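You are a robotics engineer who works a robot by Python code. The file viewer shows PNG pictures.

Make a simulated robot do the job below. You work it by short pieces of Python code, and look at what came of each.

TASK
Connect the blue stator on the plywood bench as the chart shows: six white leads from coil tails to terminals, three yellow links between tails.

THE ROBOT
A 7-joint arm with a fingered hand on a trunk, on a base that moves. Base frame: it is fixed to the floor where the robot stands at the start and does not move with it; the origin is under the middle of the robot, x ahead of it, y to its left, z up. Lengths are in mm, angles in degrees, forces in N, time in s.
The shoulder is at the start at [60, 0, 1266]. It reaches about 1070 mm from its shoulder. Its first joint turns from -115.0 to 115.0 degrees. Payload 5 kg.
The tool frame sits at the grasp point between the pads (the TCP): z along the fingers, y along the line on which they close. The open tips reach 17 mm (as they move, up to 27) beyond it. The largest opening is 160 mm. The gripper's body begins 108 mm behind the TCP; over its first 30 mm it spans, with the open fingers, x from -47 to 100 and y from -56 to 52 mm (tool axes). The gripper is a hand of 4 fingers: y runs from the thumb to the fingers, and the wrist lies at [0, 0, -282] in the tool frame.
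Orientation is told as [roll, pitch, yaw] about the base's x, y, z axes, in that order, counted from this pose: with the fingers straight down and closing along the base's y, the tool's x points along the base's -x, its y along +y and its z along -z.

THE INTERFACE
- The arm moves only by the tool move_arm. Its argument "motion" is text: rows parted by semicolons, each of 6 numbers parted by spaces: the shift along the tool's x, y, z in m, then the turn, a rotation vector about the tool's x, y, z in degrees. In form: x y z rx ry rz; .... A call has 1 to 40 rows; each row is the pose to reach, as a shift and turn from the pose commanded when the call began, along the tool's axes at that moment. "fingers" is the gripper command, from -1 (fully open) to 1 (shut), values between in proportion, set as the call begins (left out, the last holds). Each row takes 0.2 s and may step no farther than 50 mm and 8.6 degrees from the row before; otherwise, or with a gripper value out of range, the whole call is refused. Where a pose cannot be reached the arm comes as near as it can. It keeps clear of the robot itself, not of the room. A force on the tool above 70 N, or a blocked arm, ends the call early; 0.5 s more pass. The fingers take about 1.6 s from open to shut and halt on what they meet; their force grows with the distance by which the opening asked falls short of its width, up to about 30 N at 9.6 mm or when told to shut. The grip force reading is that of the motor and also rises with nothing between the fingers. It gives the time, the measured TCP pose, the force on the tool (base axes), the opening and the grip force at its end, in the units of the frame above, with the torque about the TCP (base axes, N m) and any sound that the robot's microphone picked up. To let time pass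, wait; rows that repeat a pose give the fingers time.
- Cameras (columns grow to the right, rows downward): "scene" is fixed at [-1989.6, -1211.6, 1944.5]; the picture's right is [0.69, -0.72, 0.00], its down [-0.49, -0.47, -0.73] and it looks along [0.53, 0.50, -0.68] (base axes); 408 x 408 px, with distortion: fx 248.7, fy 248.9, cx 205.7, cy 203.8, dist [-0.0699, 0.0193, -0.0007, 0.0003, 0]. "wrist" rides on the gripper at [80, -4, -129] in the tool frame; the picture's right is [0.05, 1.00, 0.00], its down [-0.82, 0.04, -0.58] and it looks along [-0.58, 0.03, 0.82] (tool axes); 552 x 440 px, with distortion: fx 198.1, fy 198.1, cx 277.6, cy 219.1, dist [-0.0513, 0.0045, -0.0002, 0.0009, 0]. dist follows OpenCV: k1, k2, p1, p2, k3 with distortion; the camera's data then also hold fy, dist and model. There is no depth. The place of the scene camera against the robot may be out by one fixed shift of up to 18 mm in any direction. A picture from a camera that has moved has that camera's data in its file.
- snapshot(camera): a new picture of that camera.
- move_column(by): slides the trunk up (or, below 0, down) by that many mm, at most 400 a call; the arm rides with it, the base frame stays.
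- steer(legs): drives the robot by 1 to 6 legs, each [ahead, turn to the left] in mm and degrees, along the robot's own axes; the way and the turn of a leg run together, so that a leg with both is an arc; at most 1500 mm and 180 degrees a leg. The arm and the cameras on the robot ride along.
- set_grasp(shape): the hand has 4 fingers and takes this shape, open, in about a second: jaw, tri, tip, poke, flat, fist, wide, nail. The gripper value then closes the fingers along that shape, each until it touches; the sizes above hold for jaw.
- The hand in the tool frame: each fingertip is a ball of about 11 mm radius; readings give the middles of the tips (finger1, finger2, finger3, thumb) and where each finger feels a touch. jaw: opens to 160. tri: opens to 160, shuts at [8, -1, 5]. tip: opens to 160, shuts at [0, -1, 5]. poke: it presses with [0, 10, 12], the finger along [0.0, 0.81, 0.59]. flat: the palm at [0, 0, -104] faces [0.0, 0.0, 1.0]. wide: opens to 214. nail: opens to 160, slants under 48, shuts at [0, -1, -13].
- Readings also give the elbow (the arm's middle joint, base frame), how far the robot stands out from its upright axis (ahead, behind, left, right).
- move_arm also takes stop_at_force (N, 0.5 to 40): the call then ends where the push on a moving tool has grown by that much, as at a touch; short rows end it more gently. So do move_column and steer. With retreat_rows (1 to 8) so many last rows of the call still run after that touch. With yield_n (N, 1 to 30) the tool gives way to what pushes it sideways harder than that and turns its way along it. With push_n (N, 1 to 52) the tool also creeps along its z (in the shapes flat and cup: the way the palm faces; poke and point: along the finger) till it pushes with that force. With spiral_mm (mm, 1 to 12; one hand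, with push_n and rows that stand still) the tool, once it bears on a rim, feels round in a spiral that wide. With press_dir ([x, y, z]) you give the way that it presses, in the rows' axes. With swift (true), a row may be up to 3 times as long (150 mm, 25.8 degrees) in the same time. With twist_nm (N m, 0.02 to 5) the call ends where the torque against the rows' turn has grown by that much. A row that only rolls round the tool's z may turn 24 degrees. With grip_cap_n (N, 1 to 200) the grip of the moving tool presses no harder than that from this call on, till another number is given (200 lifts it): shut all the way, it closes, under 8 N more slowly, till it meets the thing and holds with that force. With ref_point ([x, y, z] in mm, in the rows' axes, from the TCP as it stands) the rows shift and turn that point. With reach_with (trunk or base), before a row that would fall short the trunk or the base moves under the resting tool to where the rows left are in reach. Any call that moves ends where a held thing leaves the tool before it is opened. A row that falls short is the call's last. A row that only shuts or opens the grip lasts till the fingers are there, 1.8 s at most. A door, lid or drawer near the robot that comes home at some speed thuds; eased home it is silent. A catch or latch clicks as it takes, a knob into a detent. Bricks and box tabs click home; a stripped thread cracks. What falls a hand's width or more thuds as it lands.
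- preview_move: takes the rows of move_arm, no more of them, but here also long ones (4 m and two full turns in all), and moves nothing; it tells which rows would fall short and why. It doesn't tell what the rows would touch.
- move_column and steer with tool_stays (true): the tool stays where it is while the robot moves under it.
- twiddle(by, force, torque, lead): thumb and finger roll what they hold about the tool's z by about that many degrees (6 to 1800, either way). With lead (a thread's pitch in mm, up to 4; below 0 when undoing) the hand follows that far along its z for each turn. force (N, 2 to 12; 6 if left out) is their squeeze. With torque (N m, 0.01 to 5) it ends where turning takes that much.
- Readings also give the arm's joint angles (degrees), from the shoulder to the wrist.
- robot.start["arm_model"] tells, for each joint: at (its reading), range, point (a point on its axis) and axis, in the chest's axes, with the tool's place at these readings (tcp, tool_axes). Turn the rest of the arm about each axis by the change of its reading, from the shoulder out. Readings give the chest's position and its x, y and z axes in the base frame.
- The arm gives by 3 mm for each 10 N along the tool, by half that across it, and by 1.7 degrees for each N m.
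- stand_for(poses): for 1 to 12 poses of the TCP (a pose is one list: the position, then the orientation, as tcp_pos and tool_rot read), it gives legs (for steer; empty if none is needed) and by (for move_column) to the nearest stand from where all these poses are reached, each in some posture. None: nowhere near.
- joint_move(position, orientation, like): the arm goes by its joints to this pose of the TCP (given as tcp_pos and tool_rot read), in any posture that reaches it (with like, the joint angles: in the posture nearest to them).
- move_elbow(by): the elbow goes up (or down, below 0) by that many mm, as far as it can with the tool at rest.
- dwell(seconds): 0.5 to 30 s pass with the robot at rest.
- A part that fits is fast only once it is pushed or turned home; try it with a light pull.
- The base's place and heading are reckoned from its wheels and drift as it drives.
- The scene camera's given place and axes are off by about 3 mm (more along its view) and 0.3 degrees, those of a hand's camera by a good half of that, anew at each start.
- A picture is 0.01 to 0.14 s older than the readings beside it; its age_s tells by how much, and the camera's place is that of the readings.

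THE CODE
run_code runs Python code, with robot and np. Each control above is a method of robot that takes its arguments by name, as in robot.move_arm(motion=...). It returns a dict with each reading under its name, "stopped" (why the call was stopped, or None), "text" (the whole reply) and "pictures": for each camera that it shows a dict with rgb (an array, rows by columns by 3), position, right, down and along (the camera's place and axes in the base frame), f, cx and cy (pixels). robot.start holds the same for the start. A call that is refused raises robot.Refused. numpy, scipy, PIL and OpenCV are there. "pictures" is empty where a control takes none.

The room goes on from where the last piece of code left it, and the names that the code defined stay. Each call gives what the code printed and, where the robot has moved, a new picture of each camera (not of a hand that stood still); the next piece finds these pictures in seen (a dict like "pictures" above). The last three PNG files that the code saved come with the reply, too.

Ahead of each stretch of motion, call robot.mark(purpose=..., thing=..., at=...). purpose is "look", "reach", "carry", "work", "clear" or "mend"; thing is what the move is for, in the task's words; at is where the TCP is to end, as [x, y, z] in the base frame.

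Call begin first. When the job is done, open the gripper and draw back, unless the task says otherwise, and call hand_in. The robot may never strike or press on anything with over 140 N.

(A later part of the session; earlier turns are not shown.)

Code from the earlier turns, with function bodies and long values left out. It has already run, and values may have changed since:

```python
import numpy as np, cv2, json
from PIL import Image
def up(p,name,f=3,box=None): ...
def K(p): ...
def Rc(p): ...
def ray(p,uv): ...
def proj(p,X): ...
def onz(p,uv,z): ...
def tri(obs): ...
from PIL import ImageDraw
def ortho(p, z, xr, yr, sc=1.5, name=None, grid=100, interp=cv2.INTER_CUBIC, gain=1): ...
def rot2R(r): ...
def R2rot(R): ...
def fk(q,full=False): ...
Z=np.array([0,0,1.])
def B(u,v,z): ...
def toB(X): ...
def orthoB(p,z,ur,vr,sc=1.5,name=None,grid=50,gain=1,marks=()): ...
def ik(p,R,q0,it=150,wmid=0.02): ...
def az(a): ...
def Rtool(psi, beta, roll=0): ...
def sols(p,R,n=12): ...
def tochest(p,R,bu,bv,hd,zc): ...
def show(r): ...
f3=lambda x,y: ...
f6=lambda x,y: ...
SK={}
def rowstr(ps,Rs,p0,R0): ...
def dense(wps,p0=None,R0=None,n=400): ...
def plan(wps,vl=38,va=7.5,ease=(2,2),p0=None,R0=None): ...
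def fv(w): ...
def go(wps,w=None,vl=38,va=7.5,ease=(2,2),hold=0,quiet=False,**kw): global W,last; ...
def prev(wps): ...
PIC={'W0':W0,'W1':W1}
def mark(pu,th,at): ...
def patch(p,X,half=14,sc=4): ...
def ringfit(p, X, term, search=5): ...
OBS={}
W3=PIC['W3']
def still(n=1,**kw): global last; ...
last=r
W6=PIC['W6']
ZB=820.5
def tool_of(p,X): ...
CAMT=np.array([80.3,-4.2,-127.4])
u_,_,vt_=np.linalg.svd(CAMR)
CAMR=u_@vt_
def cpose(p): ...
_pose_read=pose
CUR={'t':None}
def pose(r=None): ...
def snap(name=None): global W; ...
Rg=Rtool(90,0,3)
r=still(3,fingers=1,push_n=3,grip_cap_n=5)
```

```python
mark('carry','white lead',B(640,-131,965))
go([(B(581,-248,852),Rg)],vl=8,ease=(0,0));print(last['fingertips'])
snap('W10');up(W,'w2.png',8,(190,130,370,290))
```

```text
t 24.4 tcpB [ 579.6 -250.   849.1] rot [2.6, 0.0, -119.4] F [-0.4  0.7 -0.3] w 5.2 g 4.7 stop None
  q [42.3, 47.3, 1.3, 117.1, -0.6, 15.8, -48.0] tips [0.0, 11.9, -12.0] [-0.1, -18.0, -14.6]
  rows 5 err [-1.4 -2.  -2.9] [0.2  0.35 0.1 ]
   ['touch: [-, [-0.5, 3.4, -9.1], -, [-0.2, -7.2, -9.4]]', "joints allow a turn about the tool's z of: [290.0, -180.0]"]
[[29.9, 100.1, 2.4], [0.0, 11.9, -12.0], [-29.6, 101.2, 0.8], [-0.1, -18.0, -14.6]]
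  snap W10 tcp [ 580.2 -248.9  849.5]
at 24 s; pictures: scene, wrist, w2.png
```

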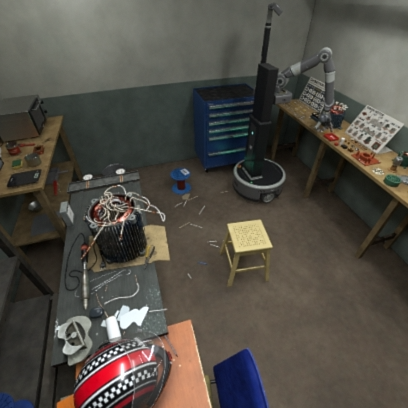

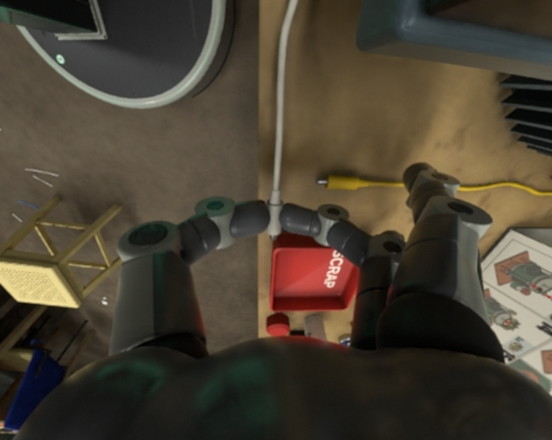

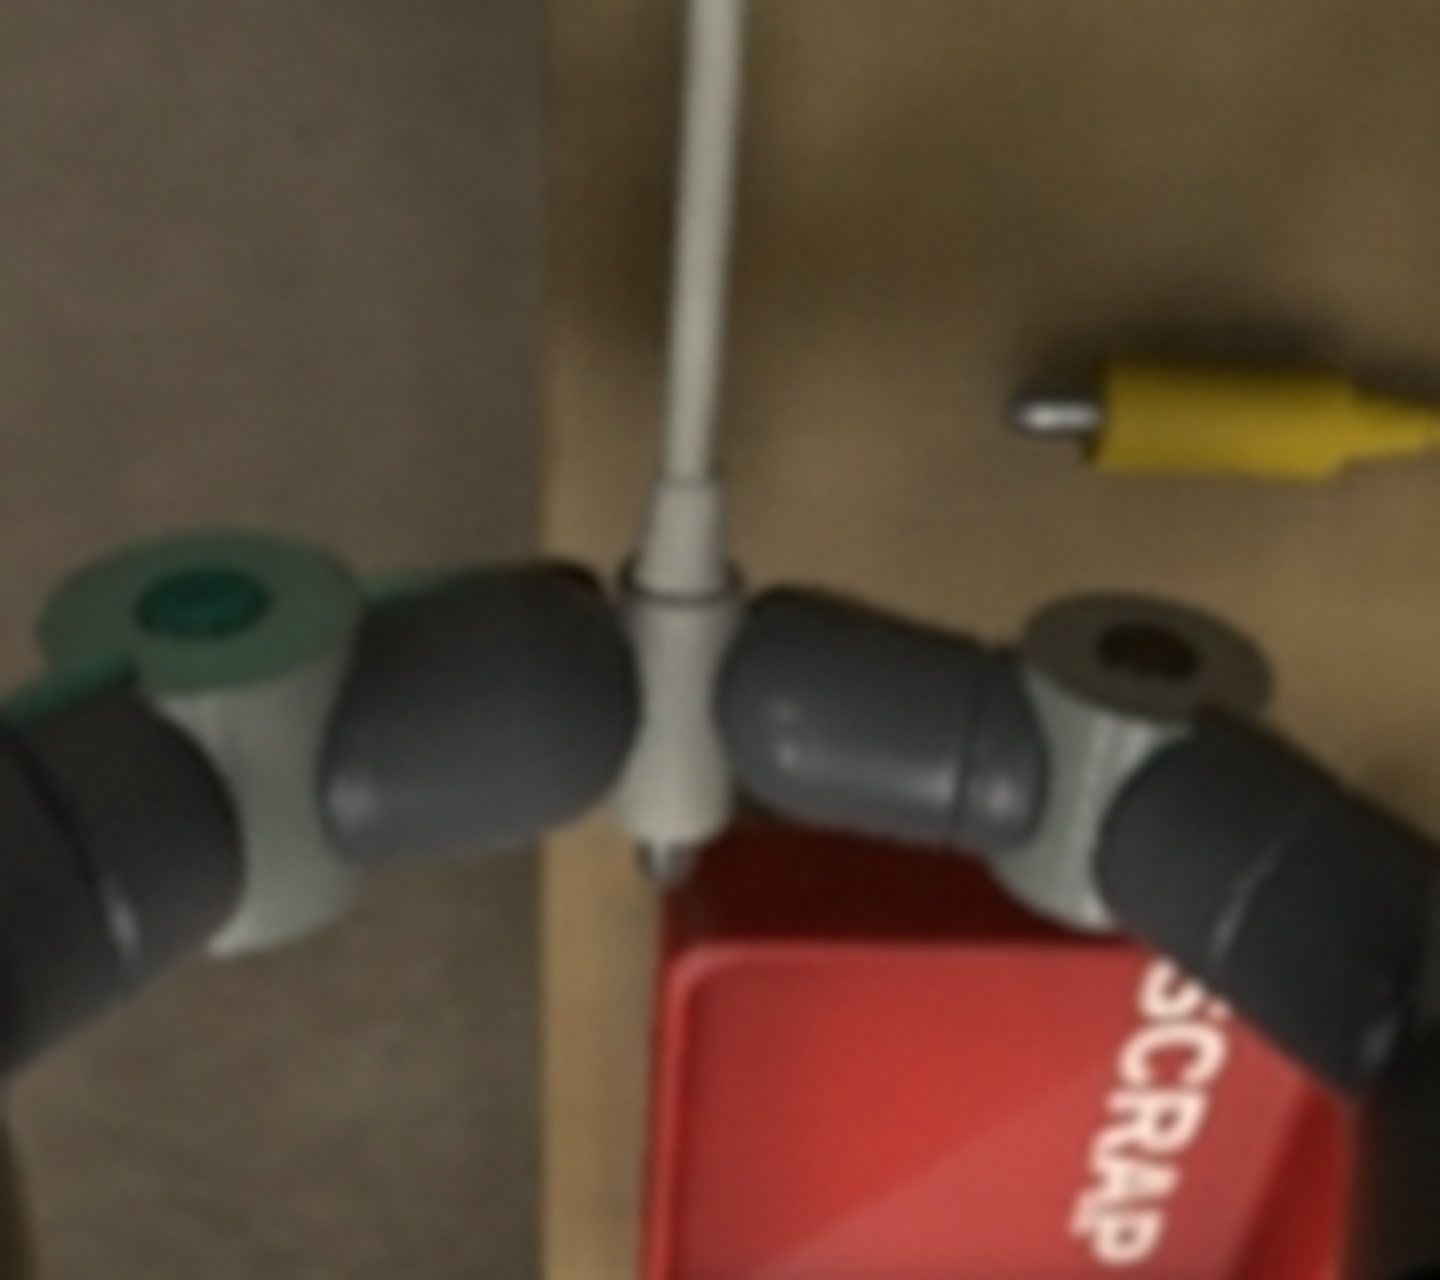

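```python
PIN=np.array([-26,-2.7,-6.4])
def tcp_for(X,R,pin): return X-R@pin
Ri=Rtool(45,90)
tgt=tcp_for(SK['W1']+[0,0,25],Ri,PIN);print(toB(tgt))
wp=[(B(590,-245,950),Rtool(85,25)),(B(618,-190,1025),Rtool(60,70)),(tgt,Ri)]
prev(wp)
go(wp,vl=25,va=6)
snap('W11');up(W,'w.png',3)
```

```text
[ 646.57252442 -128.66192007  993.29324736]
every row is in reach
fingertips at the last pose, as now bent (base frame): [[529.0, -527.0, 1023.0], [492.0, -446.0, 993.0], [528.0, -528.0, 963.0], [482.0, -418.0, 993.0]]
t 28.8 tcpB [ 646.3 -127.3  993.2] rot [4.4, 89.7, -160.0] F [-0.7  0.1 -0.1] w 4.2 g 5.3 stop None
  q [87.5, 73.5, 29.0, 109.7, 32.0, 78.3, -97.2] tips [0.0, 11.9, -12.0] [-0.6, -16.5, -13.7]
  rows 20 err [-0.3  1.4 -0.1] [-0.1   0.28  0.1 ]
   ['touch: [-, [1.8, 4.3, -2.6], -, [2.0, -6.8, -3.1]]', "joints allow a turn about the tool's z of: [330.0, -110.0]"]
  snap W11 tcp [ 645.9 -128.   993. ]
at 29 s; pictures: scene, wrist, w.png
```

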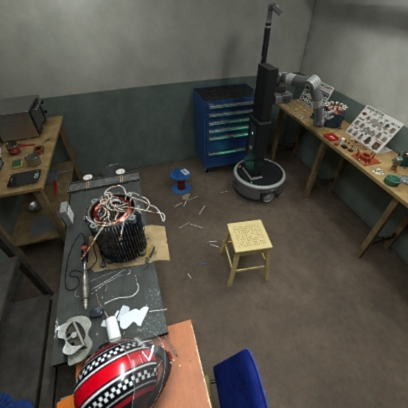

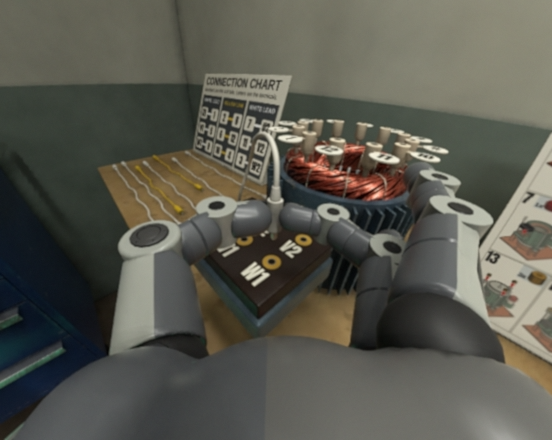

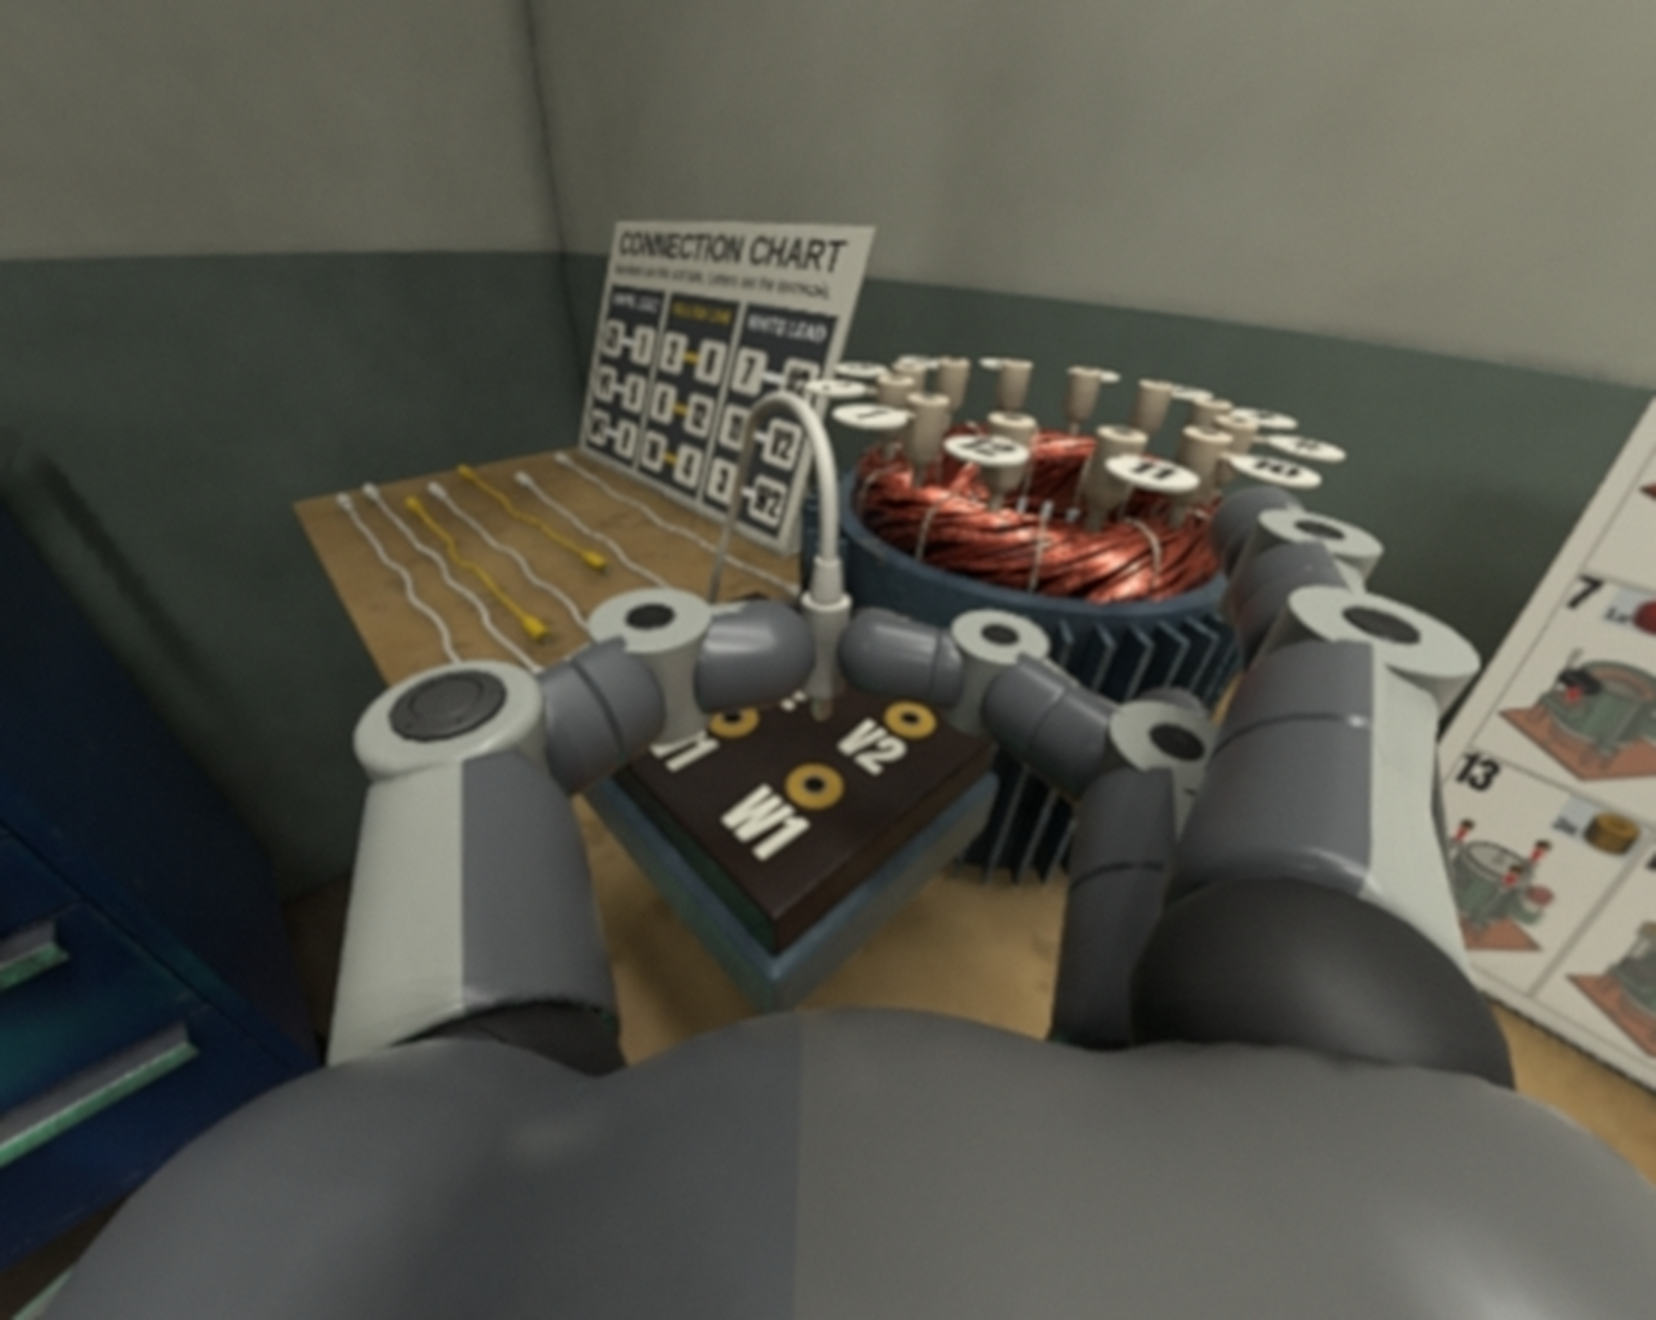

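```python
def toolcam(p):
    q=dict(p);q['position']=CAMT.copy();q['right'],q['down'],q['along']=CAMR;return q
PL=dict(r=5.7,L=26,pr=2.5,pl=10,br0=3.9,br1=2.7,bl=10)
def circ(c,a,r,n=48):
    e1=np.cross(a,[0.1,1,0.2]);e1/=np.linalg.norm(e1);e2=np.cross(a,e1);t=np.linspace(0,2*np.pi,n)
    return c+r*(np.outer(np.cos(t),e1)+np.outer(np.sin(t),e2))
def plugcurves(F,a):
    # F: centre of the front face, a: unit vector towards the pin
    return [circ(F,a,PL['r']),circ(F-a*PL['L'],a,PL['r']),circ(F+a*(PL['pl']-2),a,PL['pr']),circ(F-a*PL['L'],a,PL['br0']),circ(F-a*(PL['L']+PL['bl']),a,PL['br1']),np.array([F+a*PL['pl'],F+a*(PL['pl']-.5)])]
def overlay(p,curves,box,f,name=None,cam=None,cols=None,gain=1):
    cam=cam or p
    im=Image.fromarray(np.clip(p['rgb'].astype(float)*gain,0,255).astype(np.uint8)).crop(box);im=im.resize((im.width*f,im.height*f),Image.BICUBIC);d=ImageDraw.Draw(im)
    for i,c in enumerate(curves):
        uv=(proj(cam,c)-box[:2]+.5)*f
        d.line([tuple(x) for x in uv],fill=(cols[i] if cols else (255,0,0)),width=1)
    if name: im.save(name)
    return im
def adir(pitch,yaw=0): # pitch: pin leans from -x towards +z
    p_,y_=np.radians(pitch),np.radians(yaw);return np.array([-np.cos(p_)*np.cos(y_),np.sin(y_),np.sin(p_)*np.cos(y_)])
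def side(ims,name):
    o=Image.new('RGB',(sum(i.width for i in ims),max(i.height for i in ims)));x=0
    for i in ims:o.paste(i,(x,0));x+=i.width
    o.save(name)
TC=toolcam(W)
cv_=plugcurves(np.array([-15.5,-2.7,-6.4]),adir(0))
side([overlay(PIC[n],cv_,(255,175,295,250),12,cam=TC) for n in ('W9','W10','W11')],'w2.png')
W11=PIC['W11']
for k,uv in {'W1':(815,787),'V2':(909,720)}.items():
    X=onz(W11,f3(*uv),943);px,sc_,d=ringfit(W11,X,True,1.25);OBS[('W11',k)]=px
    print(k,px-f3(*uv),sc_,toB(onz(W11,px,943)).round(1),toB(SK[k]).round(1))
    X,e=tri([(PIC[n],OBS[(n,k)]) for n in ('W1','W2','W11')]);print(toB(X).round(1),e)
```

```text
W1 [-0.16132539 -0.89613967] 0.9207864142963813 [ 638.4 -131.1  943. ] [ 640.1 -131.3  942.3]
[ 639.7 -131.   942.4] [array([ 0.2, -0.4]), array([-0.1, -0.1]), array([ 1. , -0.3])]
V2 [ 0.31382668 -0.57137276] 0.9463943899049964 [ 682.4 -131.2  943. ] [ 684.5 -131.3  943.2]
[ 684.2 -131.2  942.4] [array([ 0.3, -0.3]), array([-0.1, -0.3]), array([ 1. , -0.4])]
at 29 s; pictures: w2.png
```

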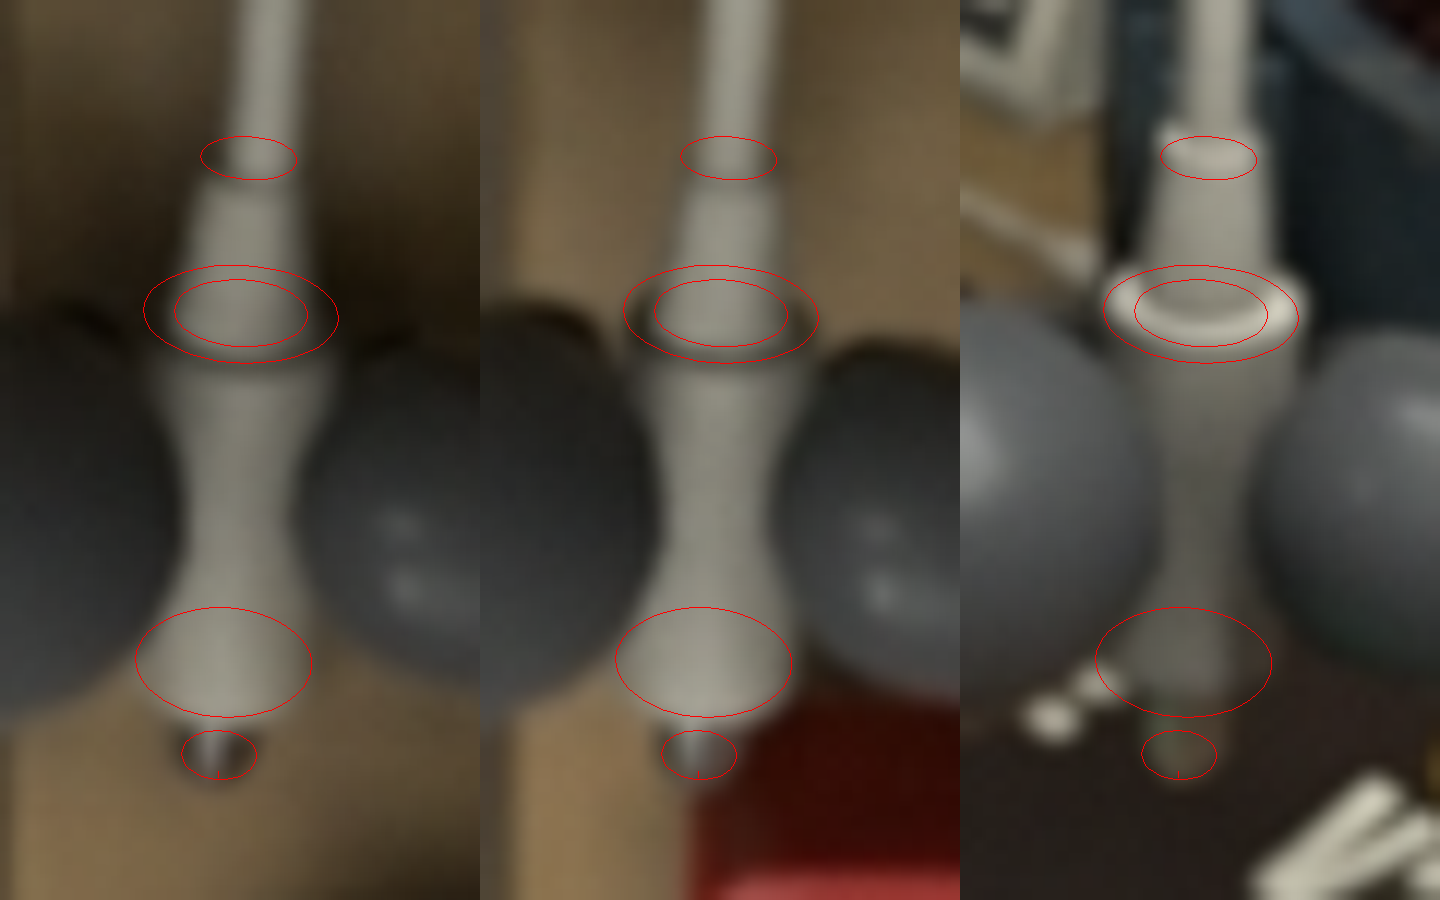

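```python
def at_x(uv,x):
    d=ray(TC,uv);return CAMT+d*(x-CAMT[0])/d[0]
fz=lambda x,y,box=(255,175),f=12:((x%480)/f+box[0]-.5,y/f+box[1]-.5)
print('pin',at_x(fz(1181,748),-24.3),'back',at_x(fz(1206,300),9.7))
print('W10 pin',at_x(fz(698,765),-24.3),'back',at_x(fz(721,322),9.7))
PIN=at_x(fz(1181,748),-24.3)+[-2,0,0]
S=onz(W11,OBS[('W11','W1')],942.6)
t,R=pose();print(R.T@-Z)
go([(tcp_for(S+[0,0,5],Ri,PIN),Ri)],vl=10,ease=(0,1))
snap('W12')
t,R=pose();Wt=toolcam(W)
overlay(W,[circ((S-t)@R,R.T@Z,9),circ((S-t)@R,R.T@Z,2.8)]+plugcurves(PIN+[10,0,0],adir(0)),(235,175,315,265),12,'w2.png',cam=TC,gain=1.5)
```

```text
pin [-24.3         -2.57615994  -4.76024788] back [ 9.7        -2.41577748 -3.50026978]
W10 pin [-24.3         -2.74316462  -6.51982098] back [ 9.7        -2.68085519 -6.12764246]
[-9.99996925e-01  2.00305413e-05  2.47981782e-03]
t 30.2 tcpB [ 645.5 -130.7  974.2] rot [-0.4, 89.8, -164.6] F [ 1.2 -0.   0. ] w 4.2 g 4.9 stop None
  q [87.0, 76.1, 28.2, 107.4, 31.0, 78.4, -97.6] tips [0.0, 11.9, -12.0] [-0.6, -16.5, -13.7]
  rows 3 err [ 1.7 -1.4  0.3] [-0.05  0.19  0.3 ]
   ['touch: [-, [2.3, 3.7, -2.8], -, [2.2, -6.8, -2.4]]', "joints allow a turn about the tool's z of: [330.0, -110.0]"]
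  snap W12 tcp [ 645.6 -129.9  973.2]
at 30 s; pictures: scene, wrist, w2.png
```

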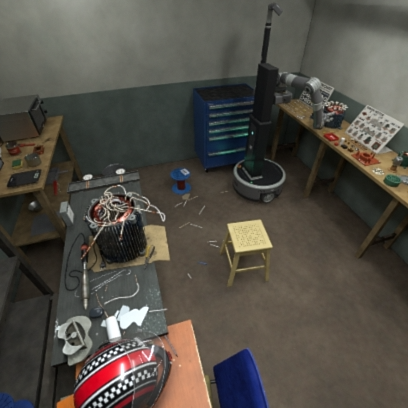

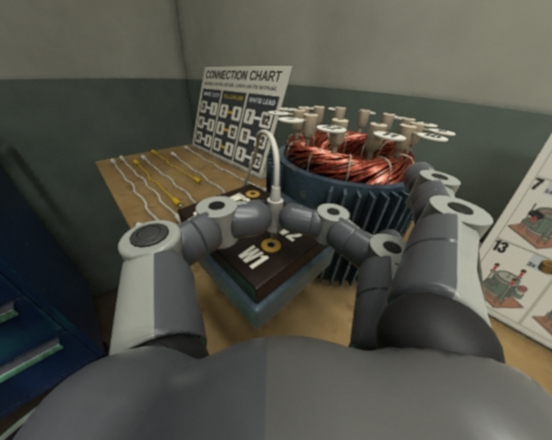

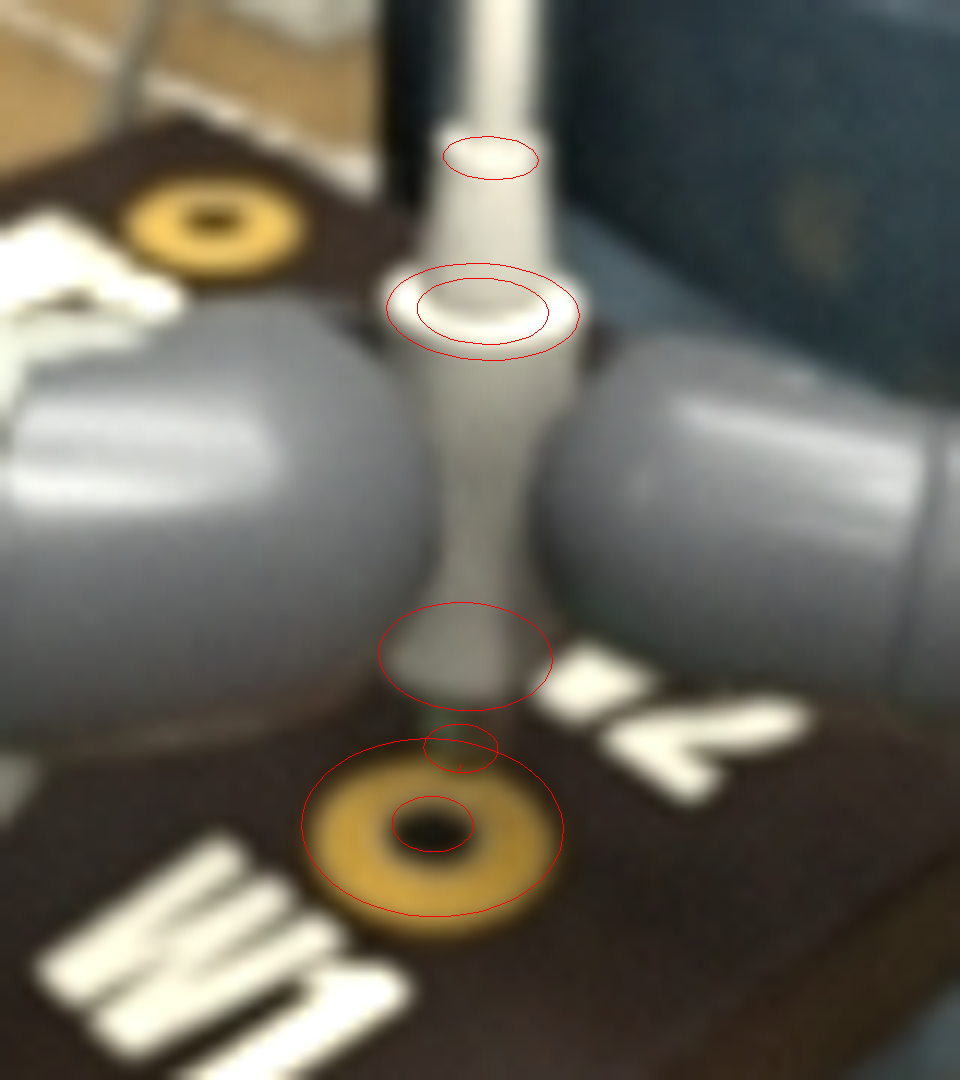

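```python
S=onz(W,(235+431/12-.5,175+831/12-.5),942.8);print(toB(S))
t,R=pose();print('hole in tool',(S-t)@R,'pin',PIN)
go([(tcp_for(S+[0,0,1.5],R,PIN),R)],vl=4,ease=(0,0))
snap('W13')
def viewins(S,name='w2.png',gain=1.5,a=None):
    t,R=pose();St=(S-t)@R;print('hole in tool',St.round(1),'pin',PIN.round(1))
    a=adir(0) if a is None else a
    return overlay(W,[circ(St,R.T@Z,9),circ(St,R.T@Z,2.8)]+plugcurves(PIN-10*a,a),(235,175,315,265),12,name,cam=TC,gain=gain)
viewins(S)
```

```text
[ 637.9198462  -131.44568582  942.8       ]
hole in tool [-30.43978526  -4.3663111   -6.41580623] pin [-26.3         -2.57615994  -4.76024788]
t 30.7 tcpB [ 642.2 -130.   970.4] rot [0.2, 89.7, -164.2] F [-0.8 -0.2 -0.4] w 4.2 g 4.7 stop None
  q [87.3, 76.4, 27.9, 107.4, 30.7, 78.5, -97.9] tips [0.0, 11.9, -12.0] [-0.6, -16.5, -13.7]
  rows 1 err [-1.  -0.2 -0.2] [-0.09  0.11 -0.08]
   ['touch: [-, [1.5, 4.5, -2.8], -, [1.9, -6.9, -1.9]]', "joints allow a turn about the tool's z of: [330.0, -110.0]"]
  snap W13 tcp [ 642.7 -129.5  970.1]
hole in tool [-27.3  -2.   -4.6] pin [-26.3  -2.6  -4.8]
at 31 s; pictures: scene, wrist, w2.png
```

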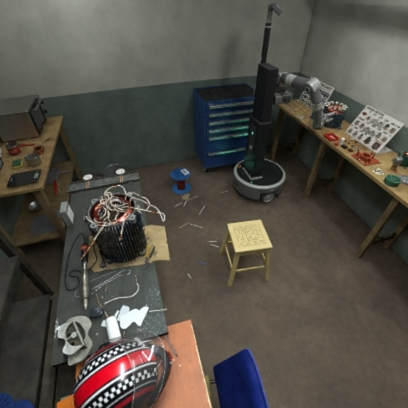

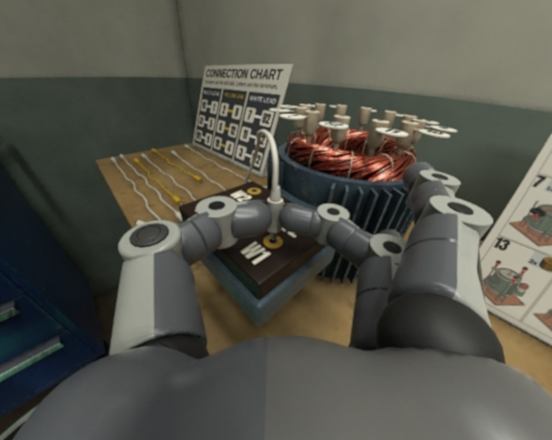

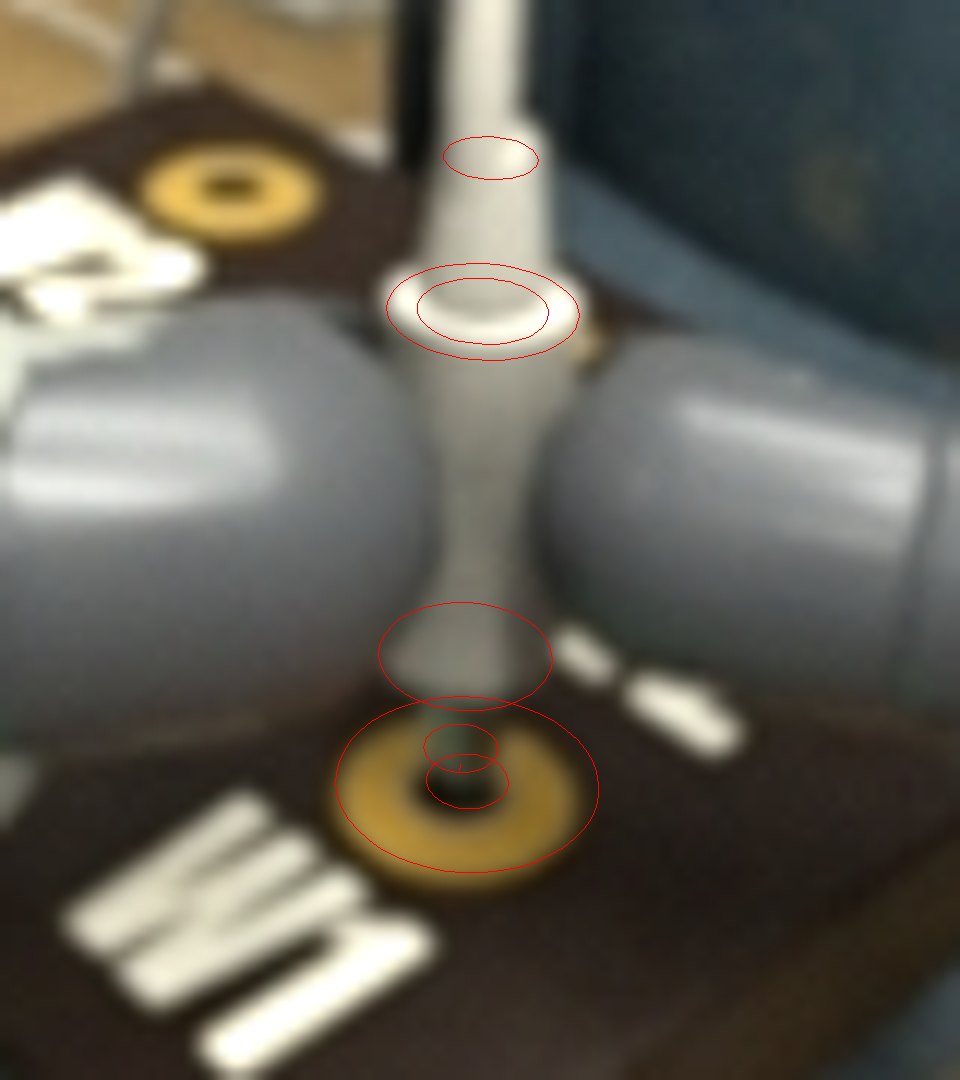

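```python
mark('work','white lead',pose()[0]+[0,0,-11])
t,R=pose()
go([(t+[0,0,-12],R)],vl=1.5,ease=(0,0),stop_at_force=4)
snap('W14');viewins(S)
```

```text
t 32.6 tcpB [ 643.9 -129.   960. ] rot [-3.4, 89.7, -167.6] F [0.7 1.1 1.4] w 4.1 g 4.7 stop None
  q [86.9, 77.9, 27.6, 106.2, 30.4, 78.4, -98.1] tips [0.0, 11.9, -12.0] [-0.6, -16.5, -13.7]
  rows 8 err [1.2 0.6 1.9] [-0.02  0.03  0.28]
   ['touch: [-, [-3.4, 5.0, -1.4], -, [-3.9, -7.6, -2.2]]', "joints allow a turn about the tool's z of: [330.0, -110.0]"]
  snap W14 tcp [ 641.8 -130.5  959.3]
hole in tool [-16.5  -2.1  -3.4] pin [-26.3  -2.6  -4.8]
at 33 s; pictures: scene, wrist, w2.png
```

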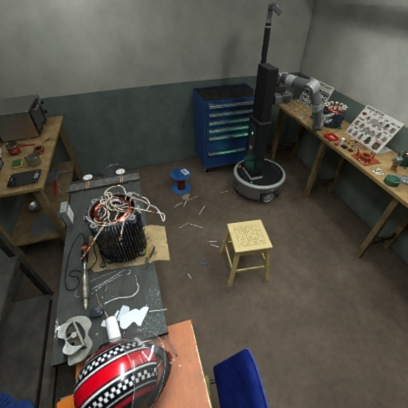

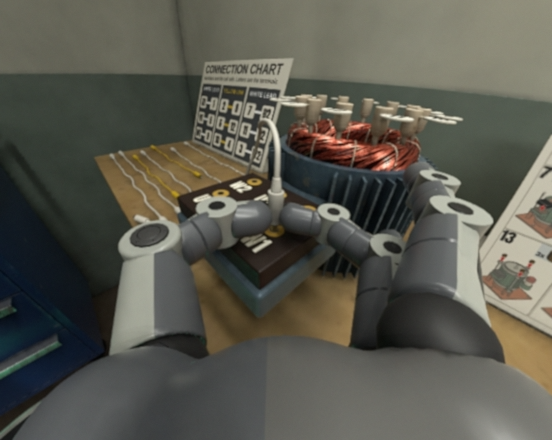

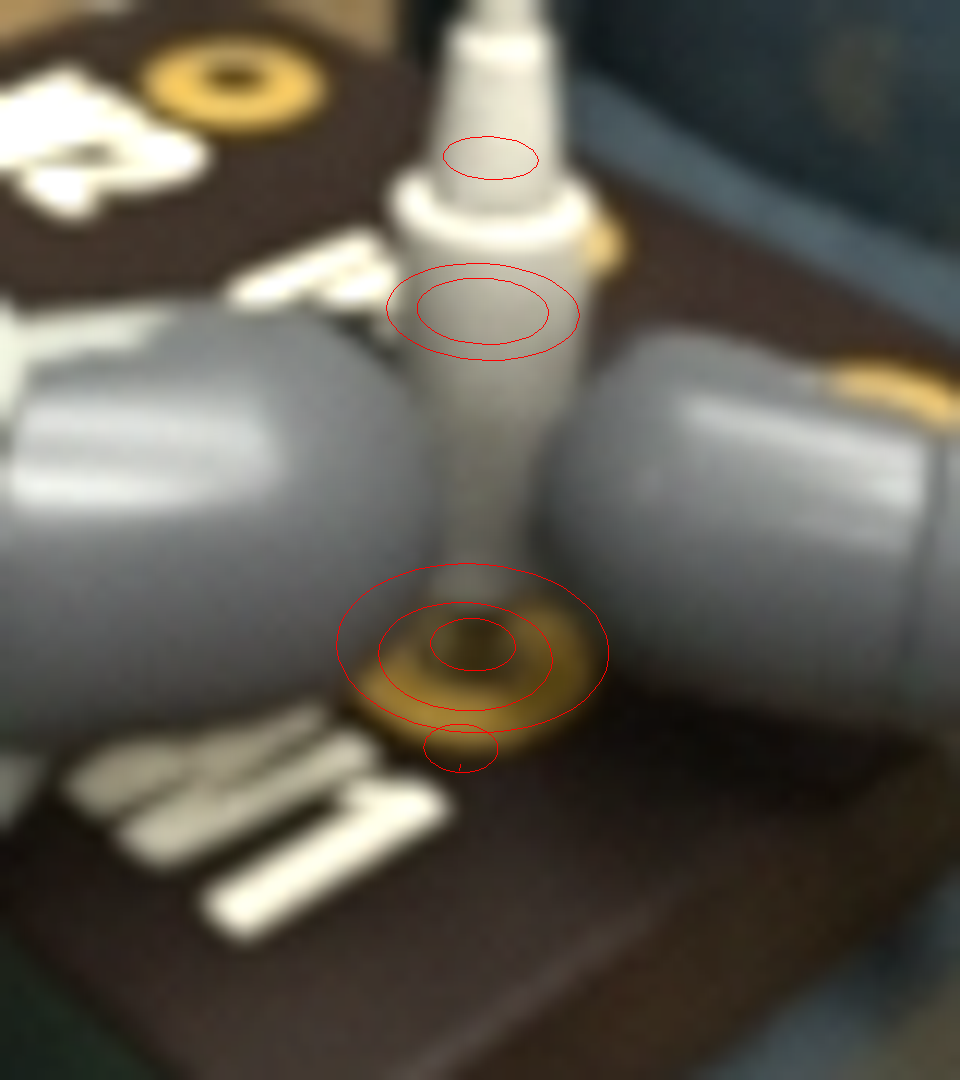

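```python
r=still(2,fingers=1,grip_cap_n=18);print(r['text'])
snap('W15');viewins(S)
```

```text
t 33.7 tcpB [ 643.9 -129.3  959.8] rot [-0.4, 89.7, -164.7] F [-0.2 -1.   0. ] w 2.2 g 18.0 stop None
  q [86.9, 77.9, 27.6, 106.1, 30.3, 78.4, -98.1] tips [0.0, 11.0, -11.4] [-0.6, -16.5, -13.7]
   ['touch: [-, [-2.8, 3.6, -0.6], -, [-2.6, -7.5, -2.0]]']
time: 33.7
tcp_pos: [496.7, -429.6, 959.8]
tool_rot: [-0.4, 89.7, -164.7]
contact_force: [-0.7, -0.8, 0.0]
mean force: [0.06, 0.27, 0.83]
torque: [-0.01, -0.02, 0.0]
width: 2.2
grip_force: 18.0
shape: nail
fingertips: [[30.1, 97.2, 3.6], [0.0, 11.0, -11.4], [-29.9, 96.7, 3.0], [-0.6, -16.5, -13.7]]
touch: [-, [-2.8, 3.6, -0.6], -, [-2.6, -7.5, -2.0]]
joint angles: [86.9, 77.9, 27.6, 106.1, 30.3, 78.4, -98.1]
elbow: [65.1, -426.4, 1315.2]
joints allow a turn about the tool's z of: [330.0, -110.0]
trunk travel left (down, up): [-875.0, 115.0]
robot x, y, heading: [161.4, -41.8, -28.5]
stands out: [564.0, 302.0, 345.0, 466.0]
chest position: [161.3, -41.3, 1267.2]
chest axes: [[0.8769, -0.4807, 0.0], [0.4807, 0.8769, 0.0002], [-0.0001, -0.0001, 1.0]]
  snap W15 tcp [ 641.8 -130.8  959.1]
hole in tool [-16.4  -2.3  -3.1] pin [-26.3  -2.6  -4.8]
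at 34 s; pictures: scene, wrist, w2.png
```

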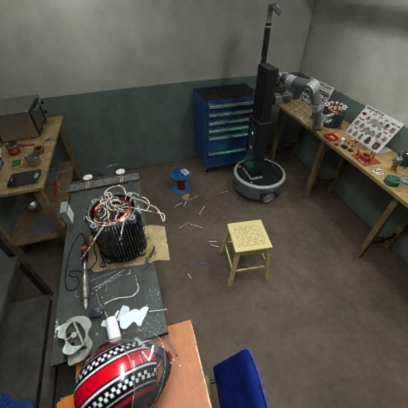

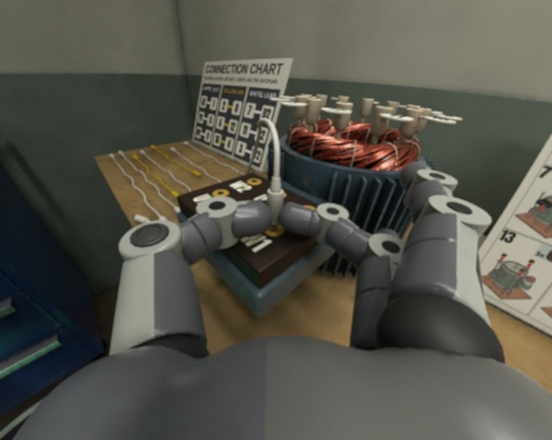

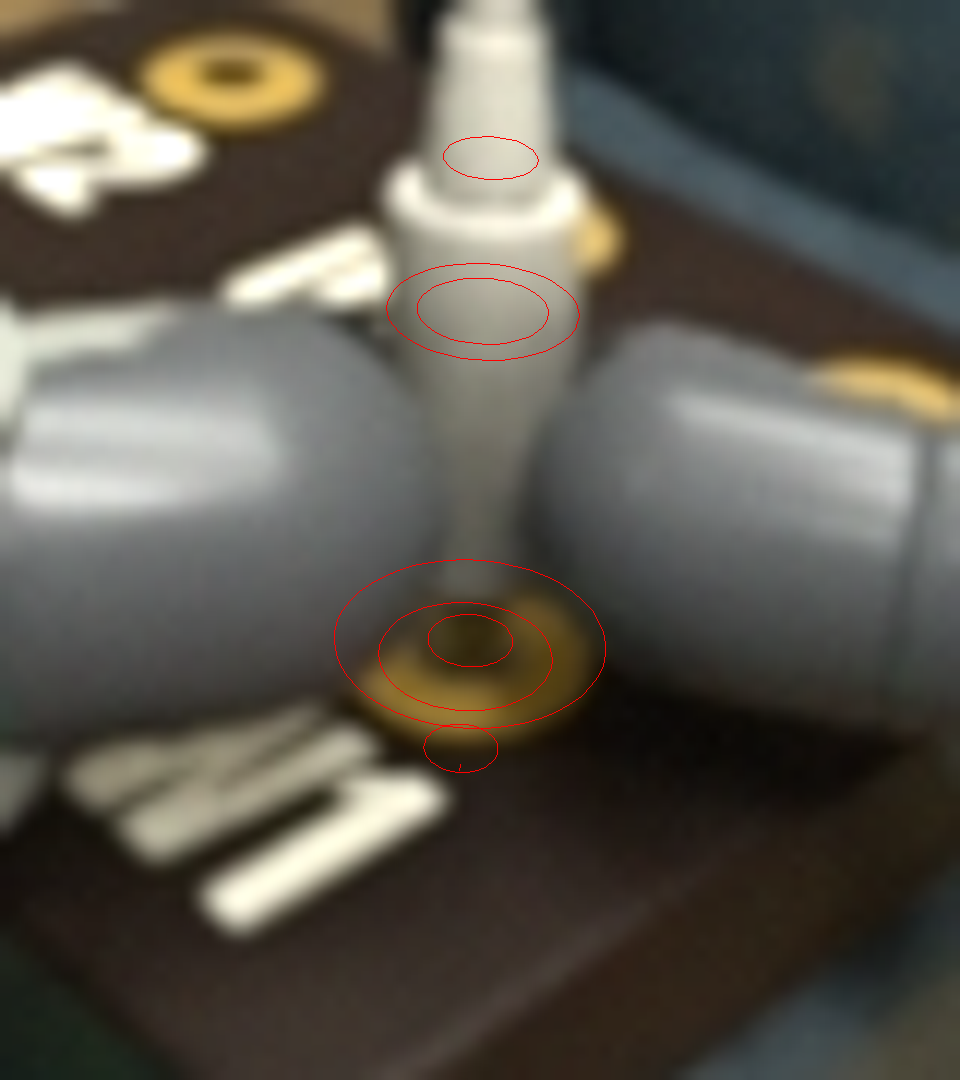

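```python
t,R=pose()
go([(t+[0,0,-5.5],R)],vl=1.0,ease=(0,0),hold=2,stop_at_force=12);print(last['text'])
snap('W16');viewins(S)
```

```text
t 35.7 tcpB [ 643.4 -130.5  955.6] rot [-11.1, 89.8, -175.5] F [-0.5  0.2  6.4] w 2.0 g 17.6 stop None
  q [86.8, 78.5, 27.5, 105.6, 30.2, 78.5, -98.2] tips [-0.7, 12.1, -11.5] [-0.6, -16.5, -13.7]
  rows 8 err [1.6 0.3 2. ] [-0.01 -0.01  0.01]
   ['mean force: [-0.52, -0.63, 6.76]', 'touch: [-, [-1.6, 5.3, -1.3], -, [-2.3, -6.9, -1.5]]', "joints allow a turn about the tool's z of: [330.0, -110.0]"]
time: 35.7
tcp_pos: [495.7, -430.4, 955.6]
tool_rot: [-11.1, 89.8, -175.5]
contact_force: [-0.3, 0.4, 6.4]
mean force: [-0.52, -0.63, 6.76]
torque: [0.01, 0.0, 0.01]
width: 2.0
grip_force: 17.6
shape: nail
fingertips: [[29.2, 95.5, 4.2], [-0.7, 12.1, -11.5], [-30.7, 95.2, 4.8], [-0.6, -16.5, -13.7]]
touch: [-, [-1.6, 5.3, -1.3], -, [-2.3, -6.9, -1.5]]
joint angles: [86.8, 78.5, 27.5, 105.6, 30.2, 78.5, -98.2]
elbow: [63.0, -426.1, 1306.3]
joints allow a turn about the tool's z of: [330.0, -110.0]
trunk travel left (down, up): [-875.0, 115.0]
robot x, y, heading: [161.4, -41.8, -28.5]
stands out: [564.0, 302.0, 345.0, 465.0]
chest position: [161.0, -41.1, 1267.2]
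chest axes: [[0.8769, -0.4807, 0.0003], [0.4807, 0.8769, 0.0001], [-0.0003, 0.0001, 1.0]]
  snap W16 tcp [ 643.4 -130.9  956.3]
hole in tool [-13.5  -3.5  -4.3] pin [-26.3  -2.6  -4.8]
at 36 s; pictures: scene, wrist, w2.png
```

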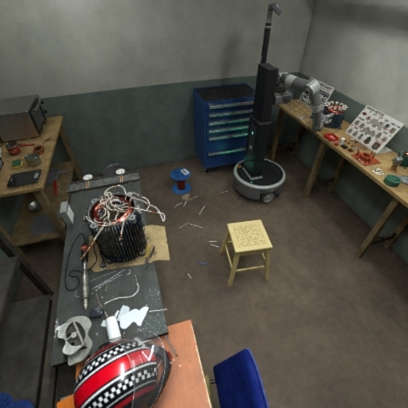

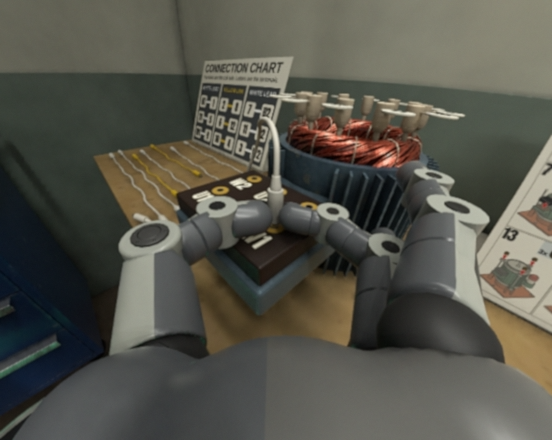

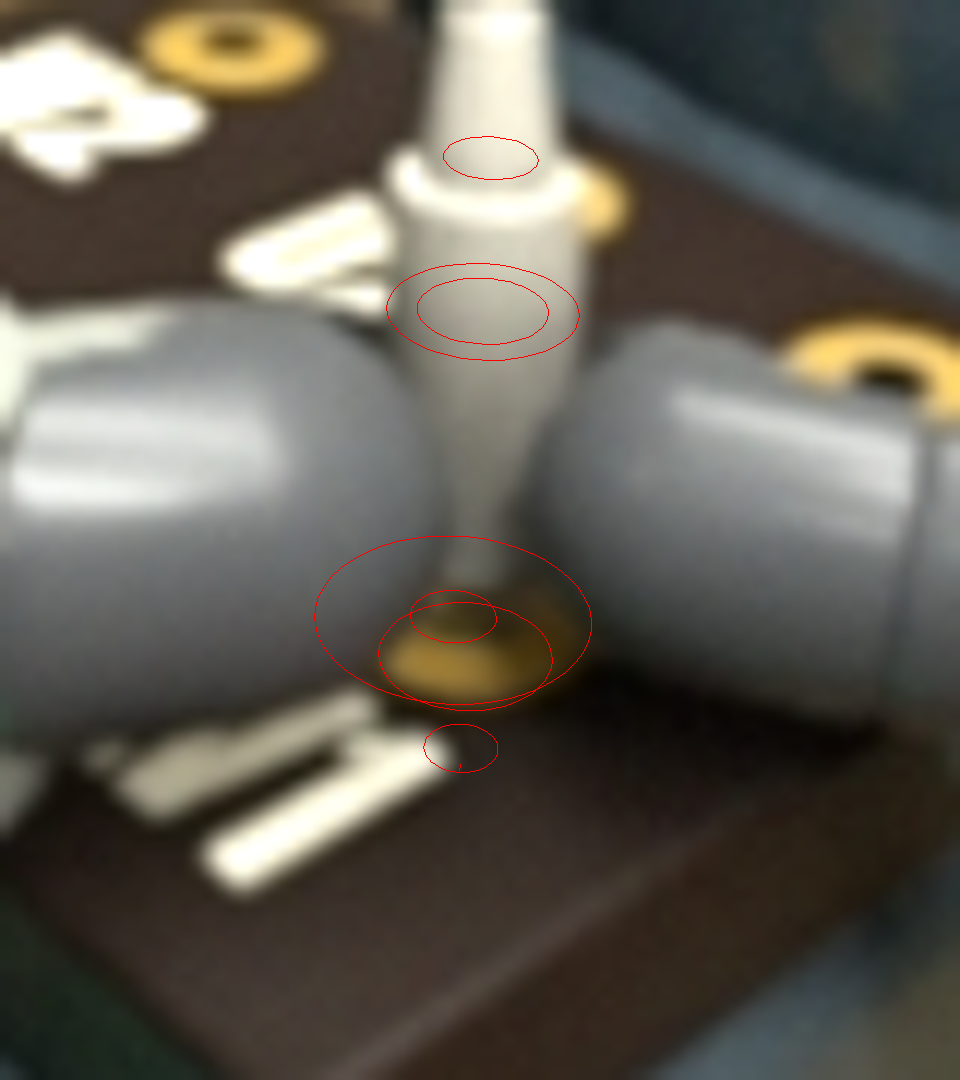

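```python
t,R=pose()
mark('mend','white lead',t+R@[11,0,9])
still(1,fingers=fv(15))
snap('W17');i1=viewins(S,None)
go([(t+R@[11.5,0,9],R)],vl=6,ease=(0,0))
snap('W18');side([i1,viewins(S,None)],'w2.png')
```

```text
t 37.6 tcpB [ 643.4 -130.6  955.5] rot [-2.2, 89.6, -166.5] F [-0.  -0.4 -0.2] w 15.9 g 0.0 stop None
  q [86.9, 78.4, 27.5, 105.7, 30.2, 78.4, -98.2] tips [-0.5, 17.7, -11.5] [0.7, -20.8, -13.7]
   []
  snap W17 tcp [ 641.2 -130.   955. ]
hole in tool [-12.3  -1.3  -3.3] pin [-26.3  -2.6  -4.8]
t 38.7 tcpB [ 651.9 -124.   966. ] rot [-123.1, 89.7, 72.0] F [-0.5  1.1  0.5] w 15.7 g 0.1 stop None
  q [86.6, 77.5, 28.4, 107.2, 32.1, 77.5, -98.0] tips [-0.5, 17.7, -11.5] [0.7, -20.8, -13.7]
  rows 3 err [ 2.1  0.5 -1.8] [ 0.24 -0.1  -0.43]
   ['touch: [-, -, -, [-0.3, -9.2, -11.3]]', "joints allow a turn about the tool's z of: [330.0, -110.0]"]
  snap W18 tcp [ 651.2 -124.9  965.5]
hole in tool [-22.6  -4.5 -14.1] pin [-26.3  -2.6  -4.8]
at 39 s; pictures: scene, wrist, w2.png
```

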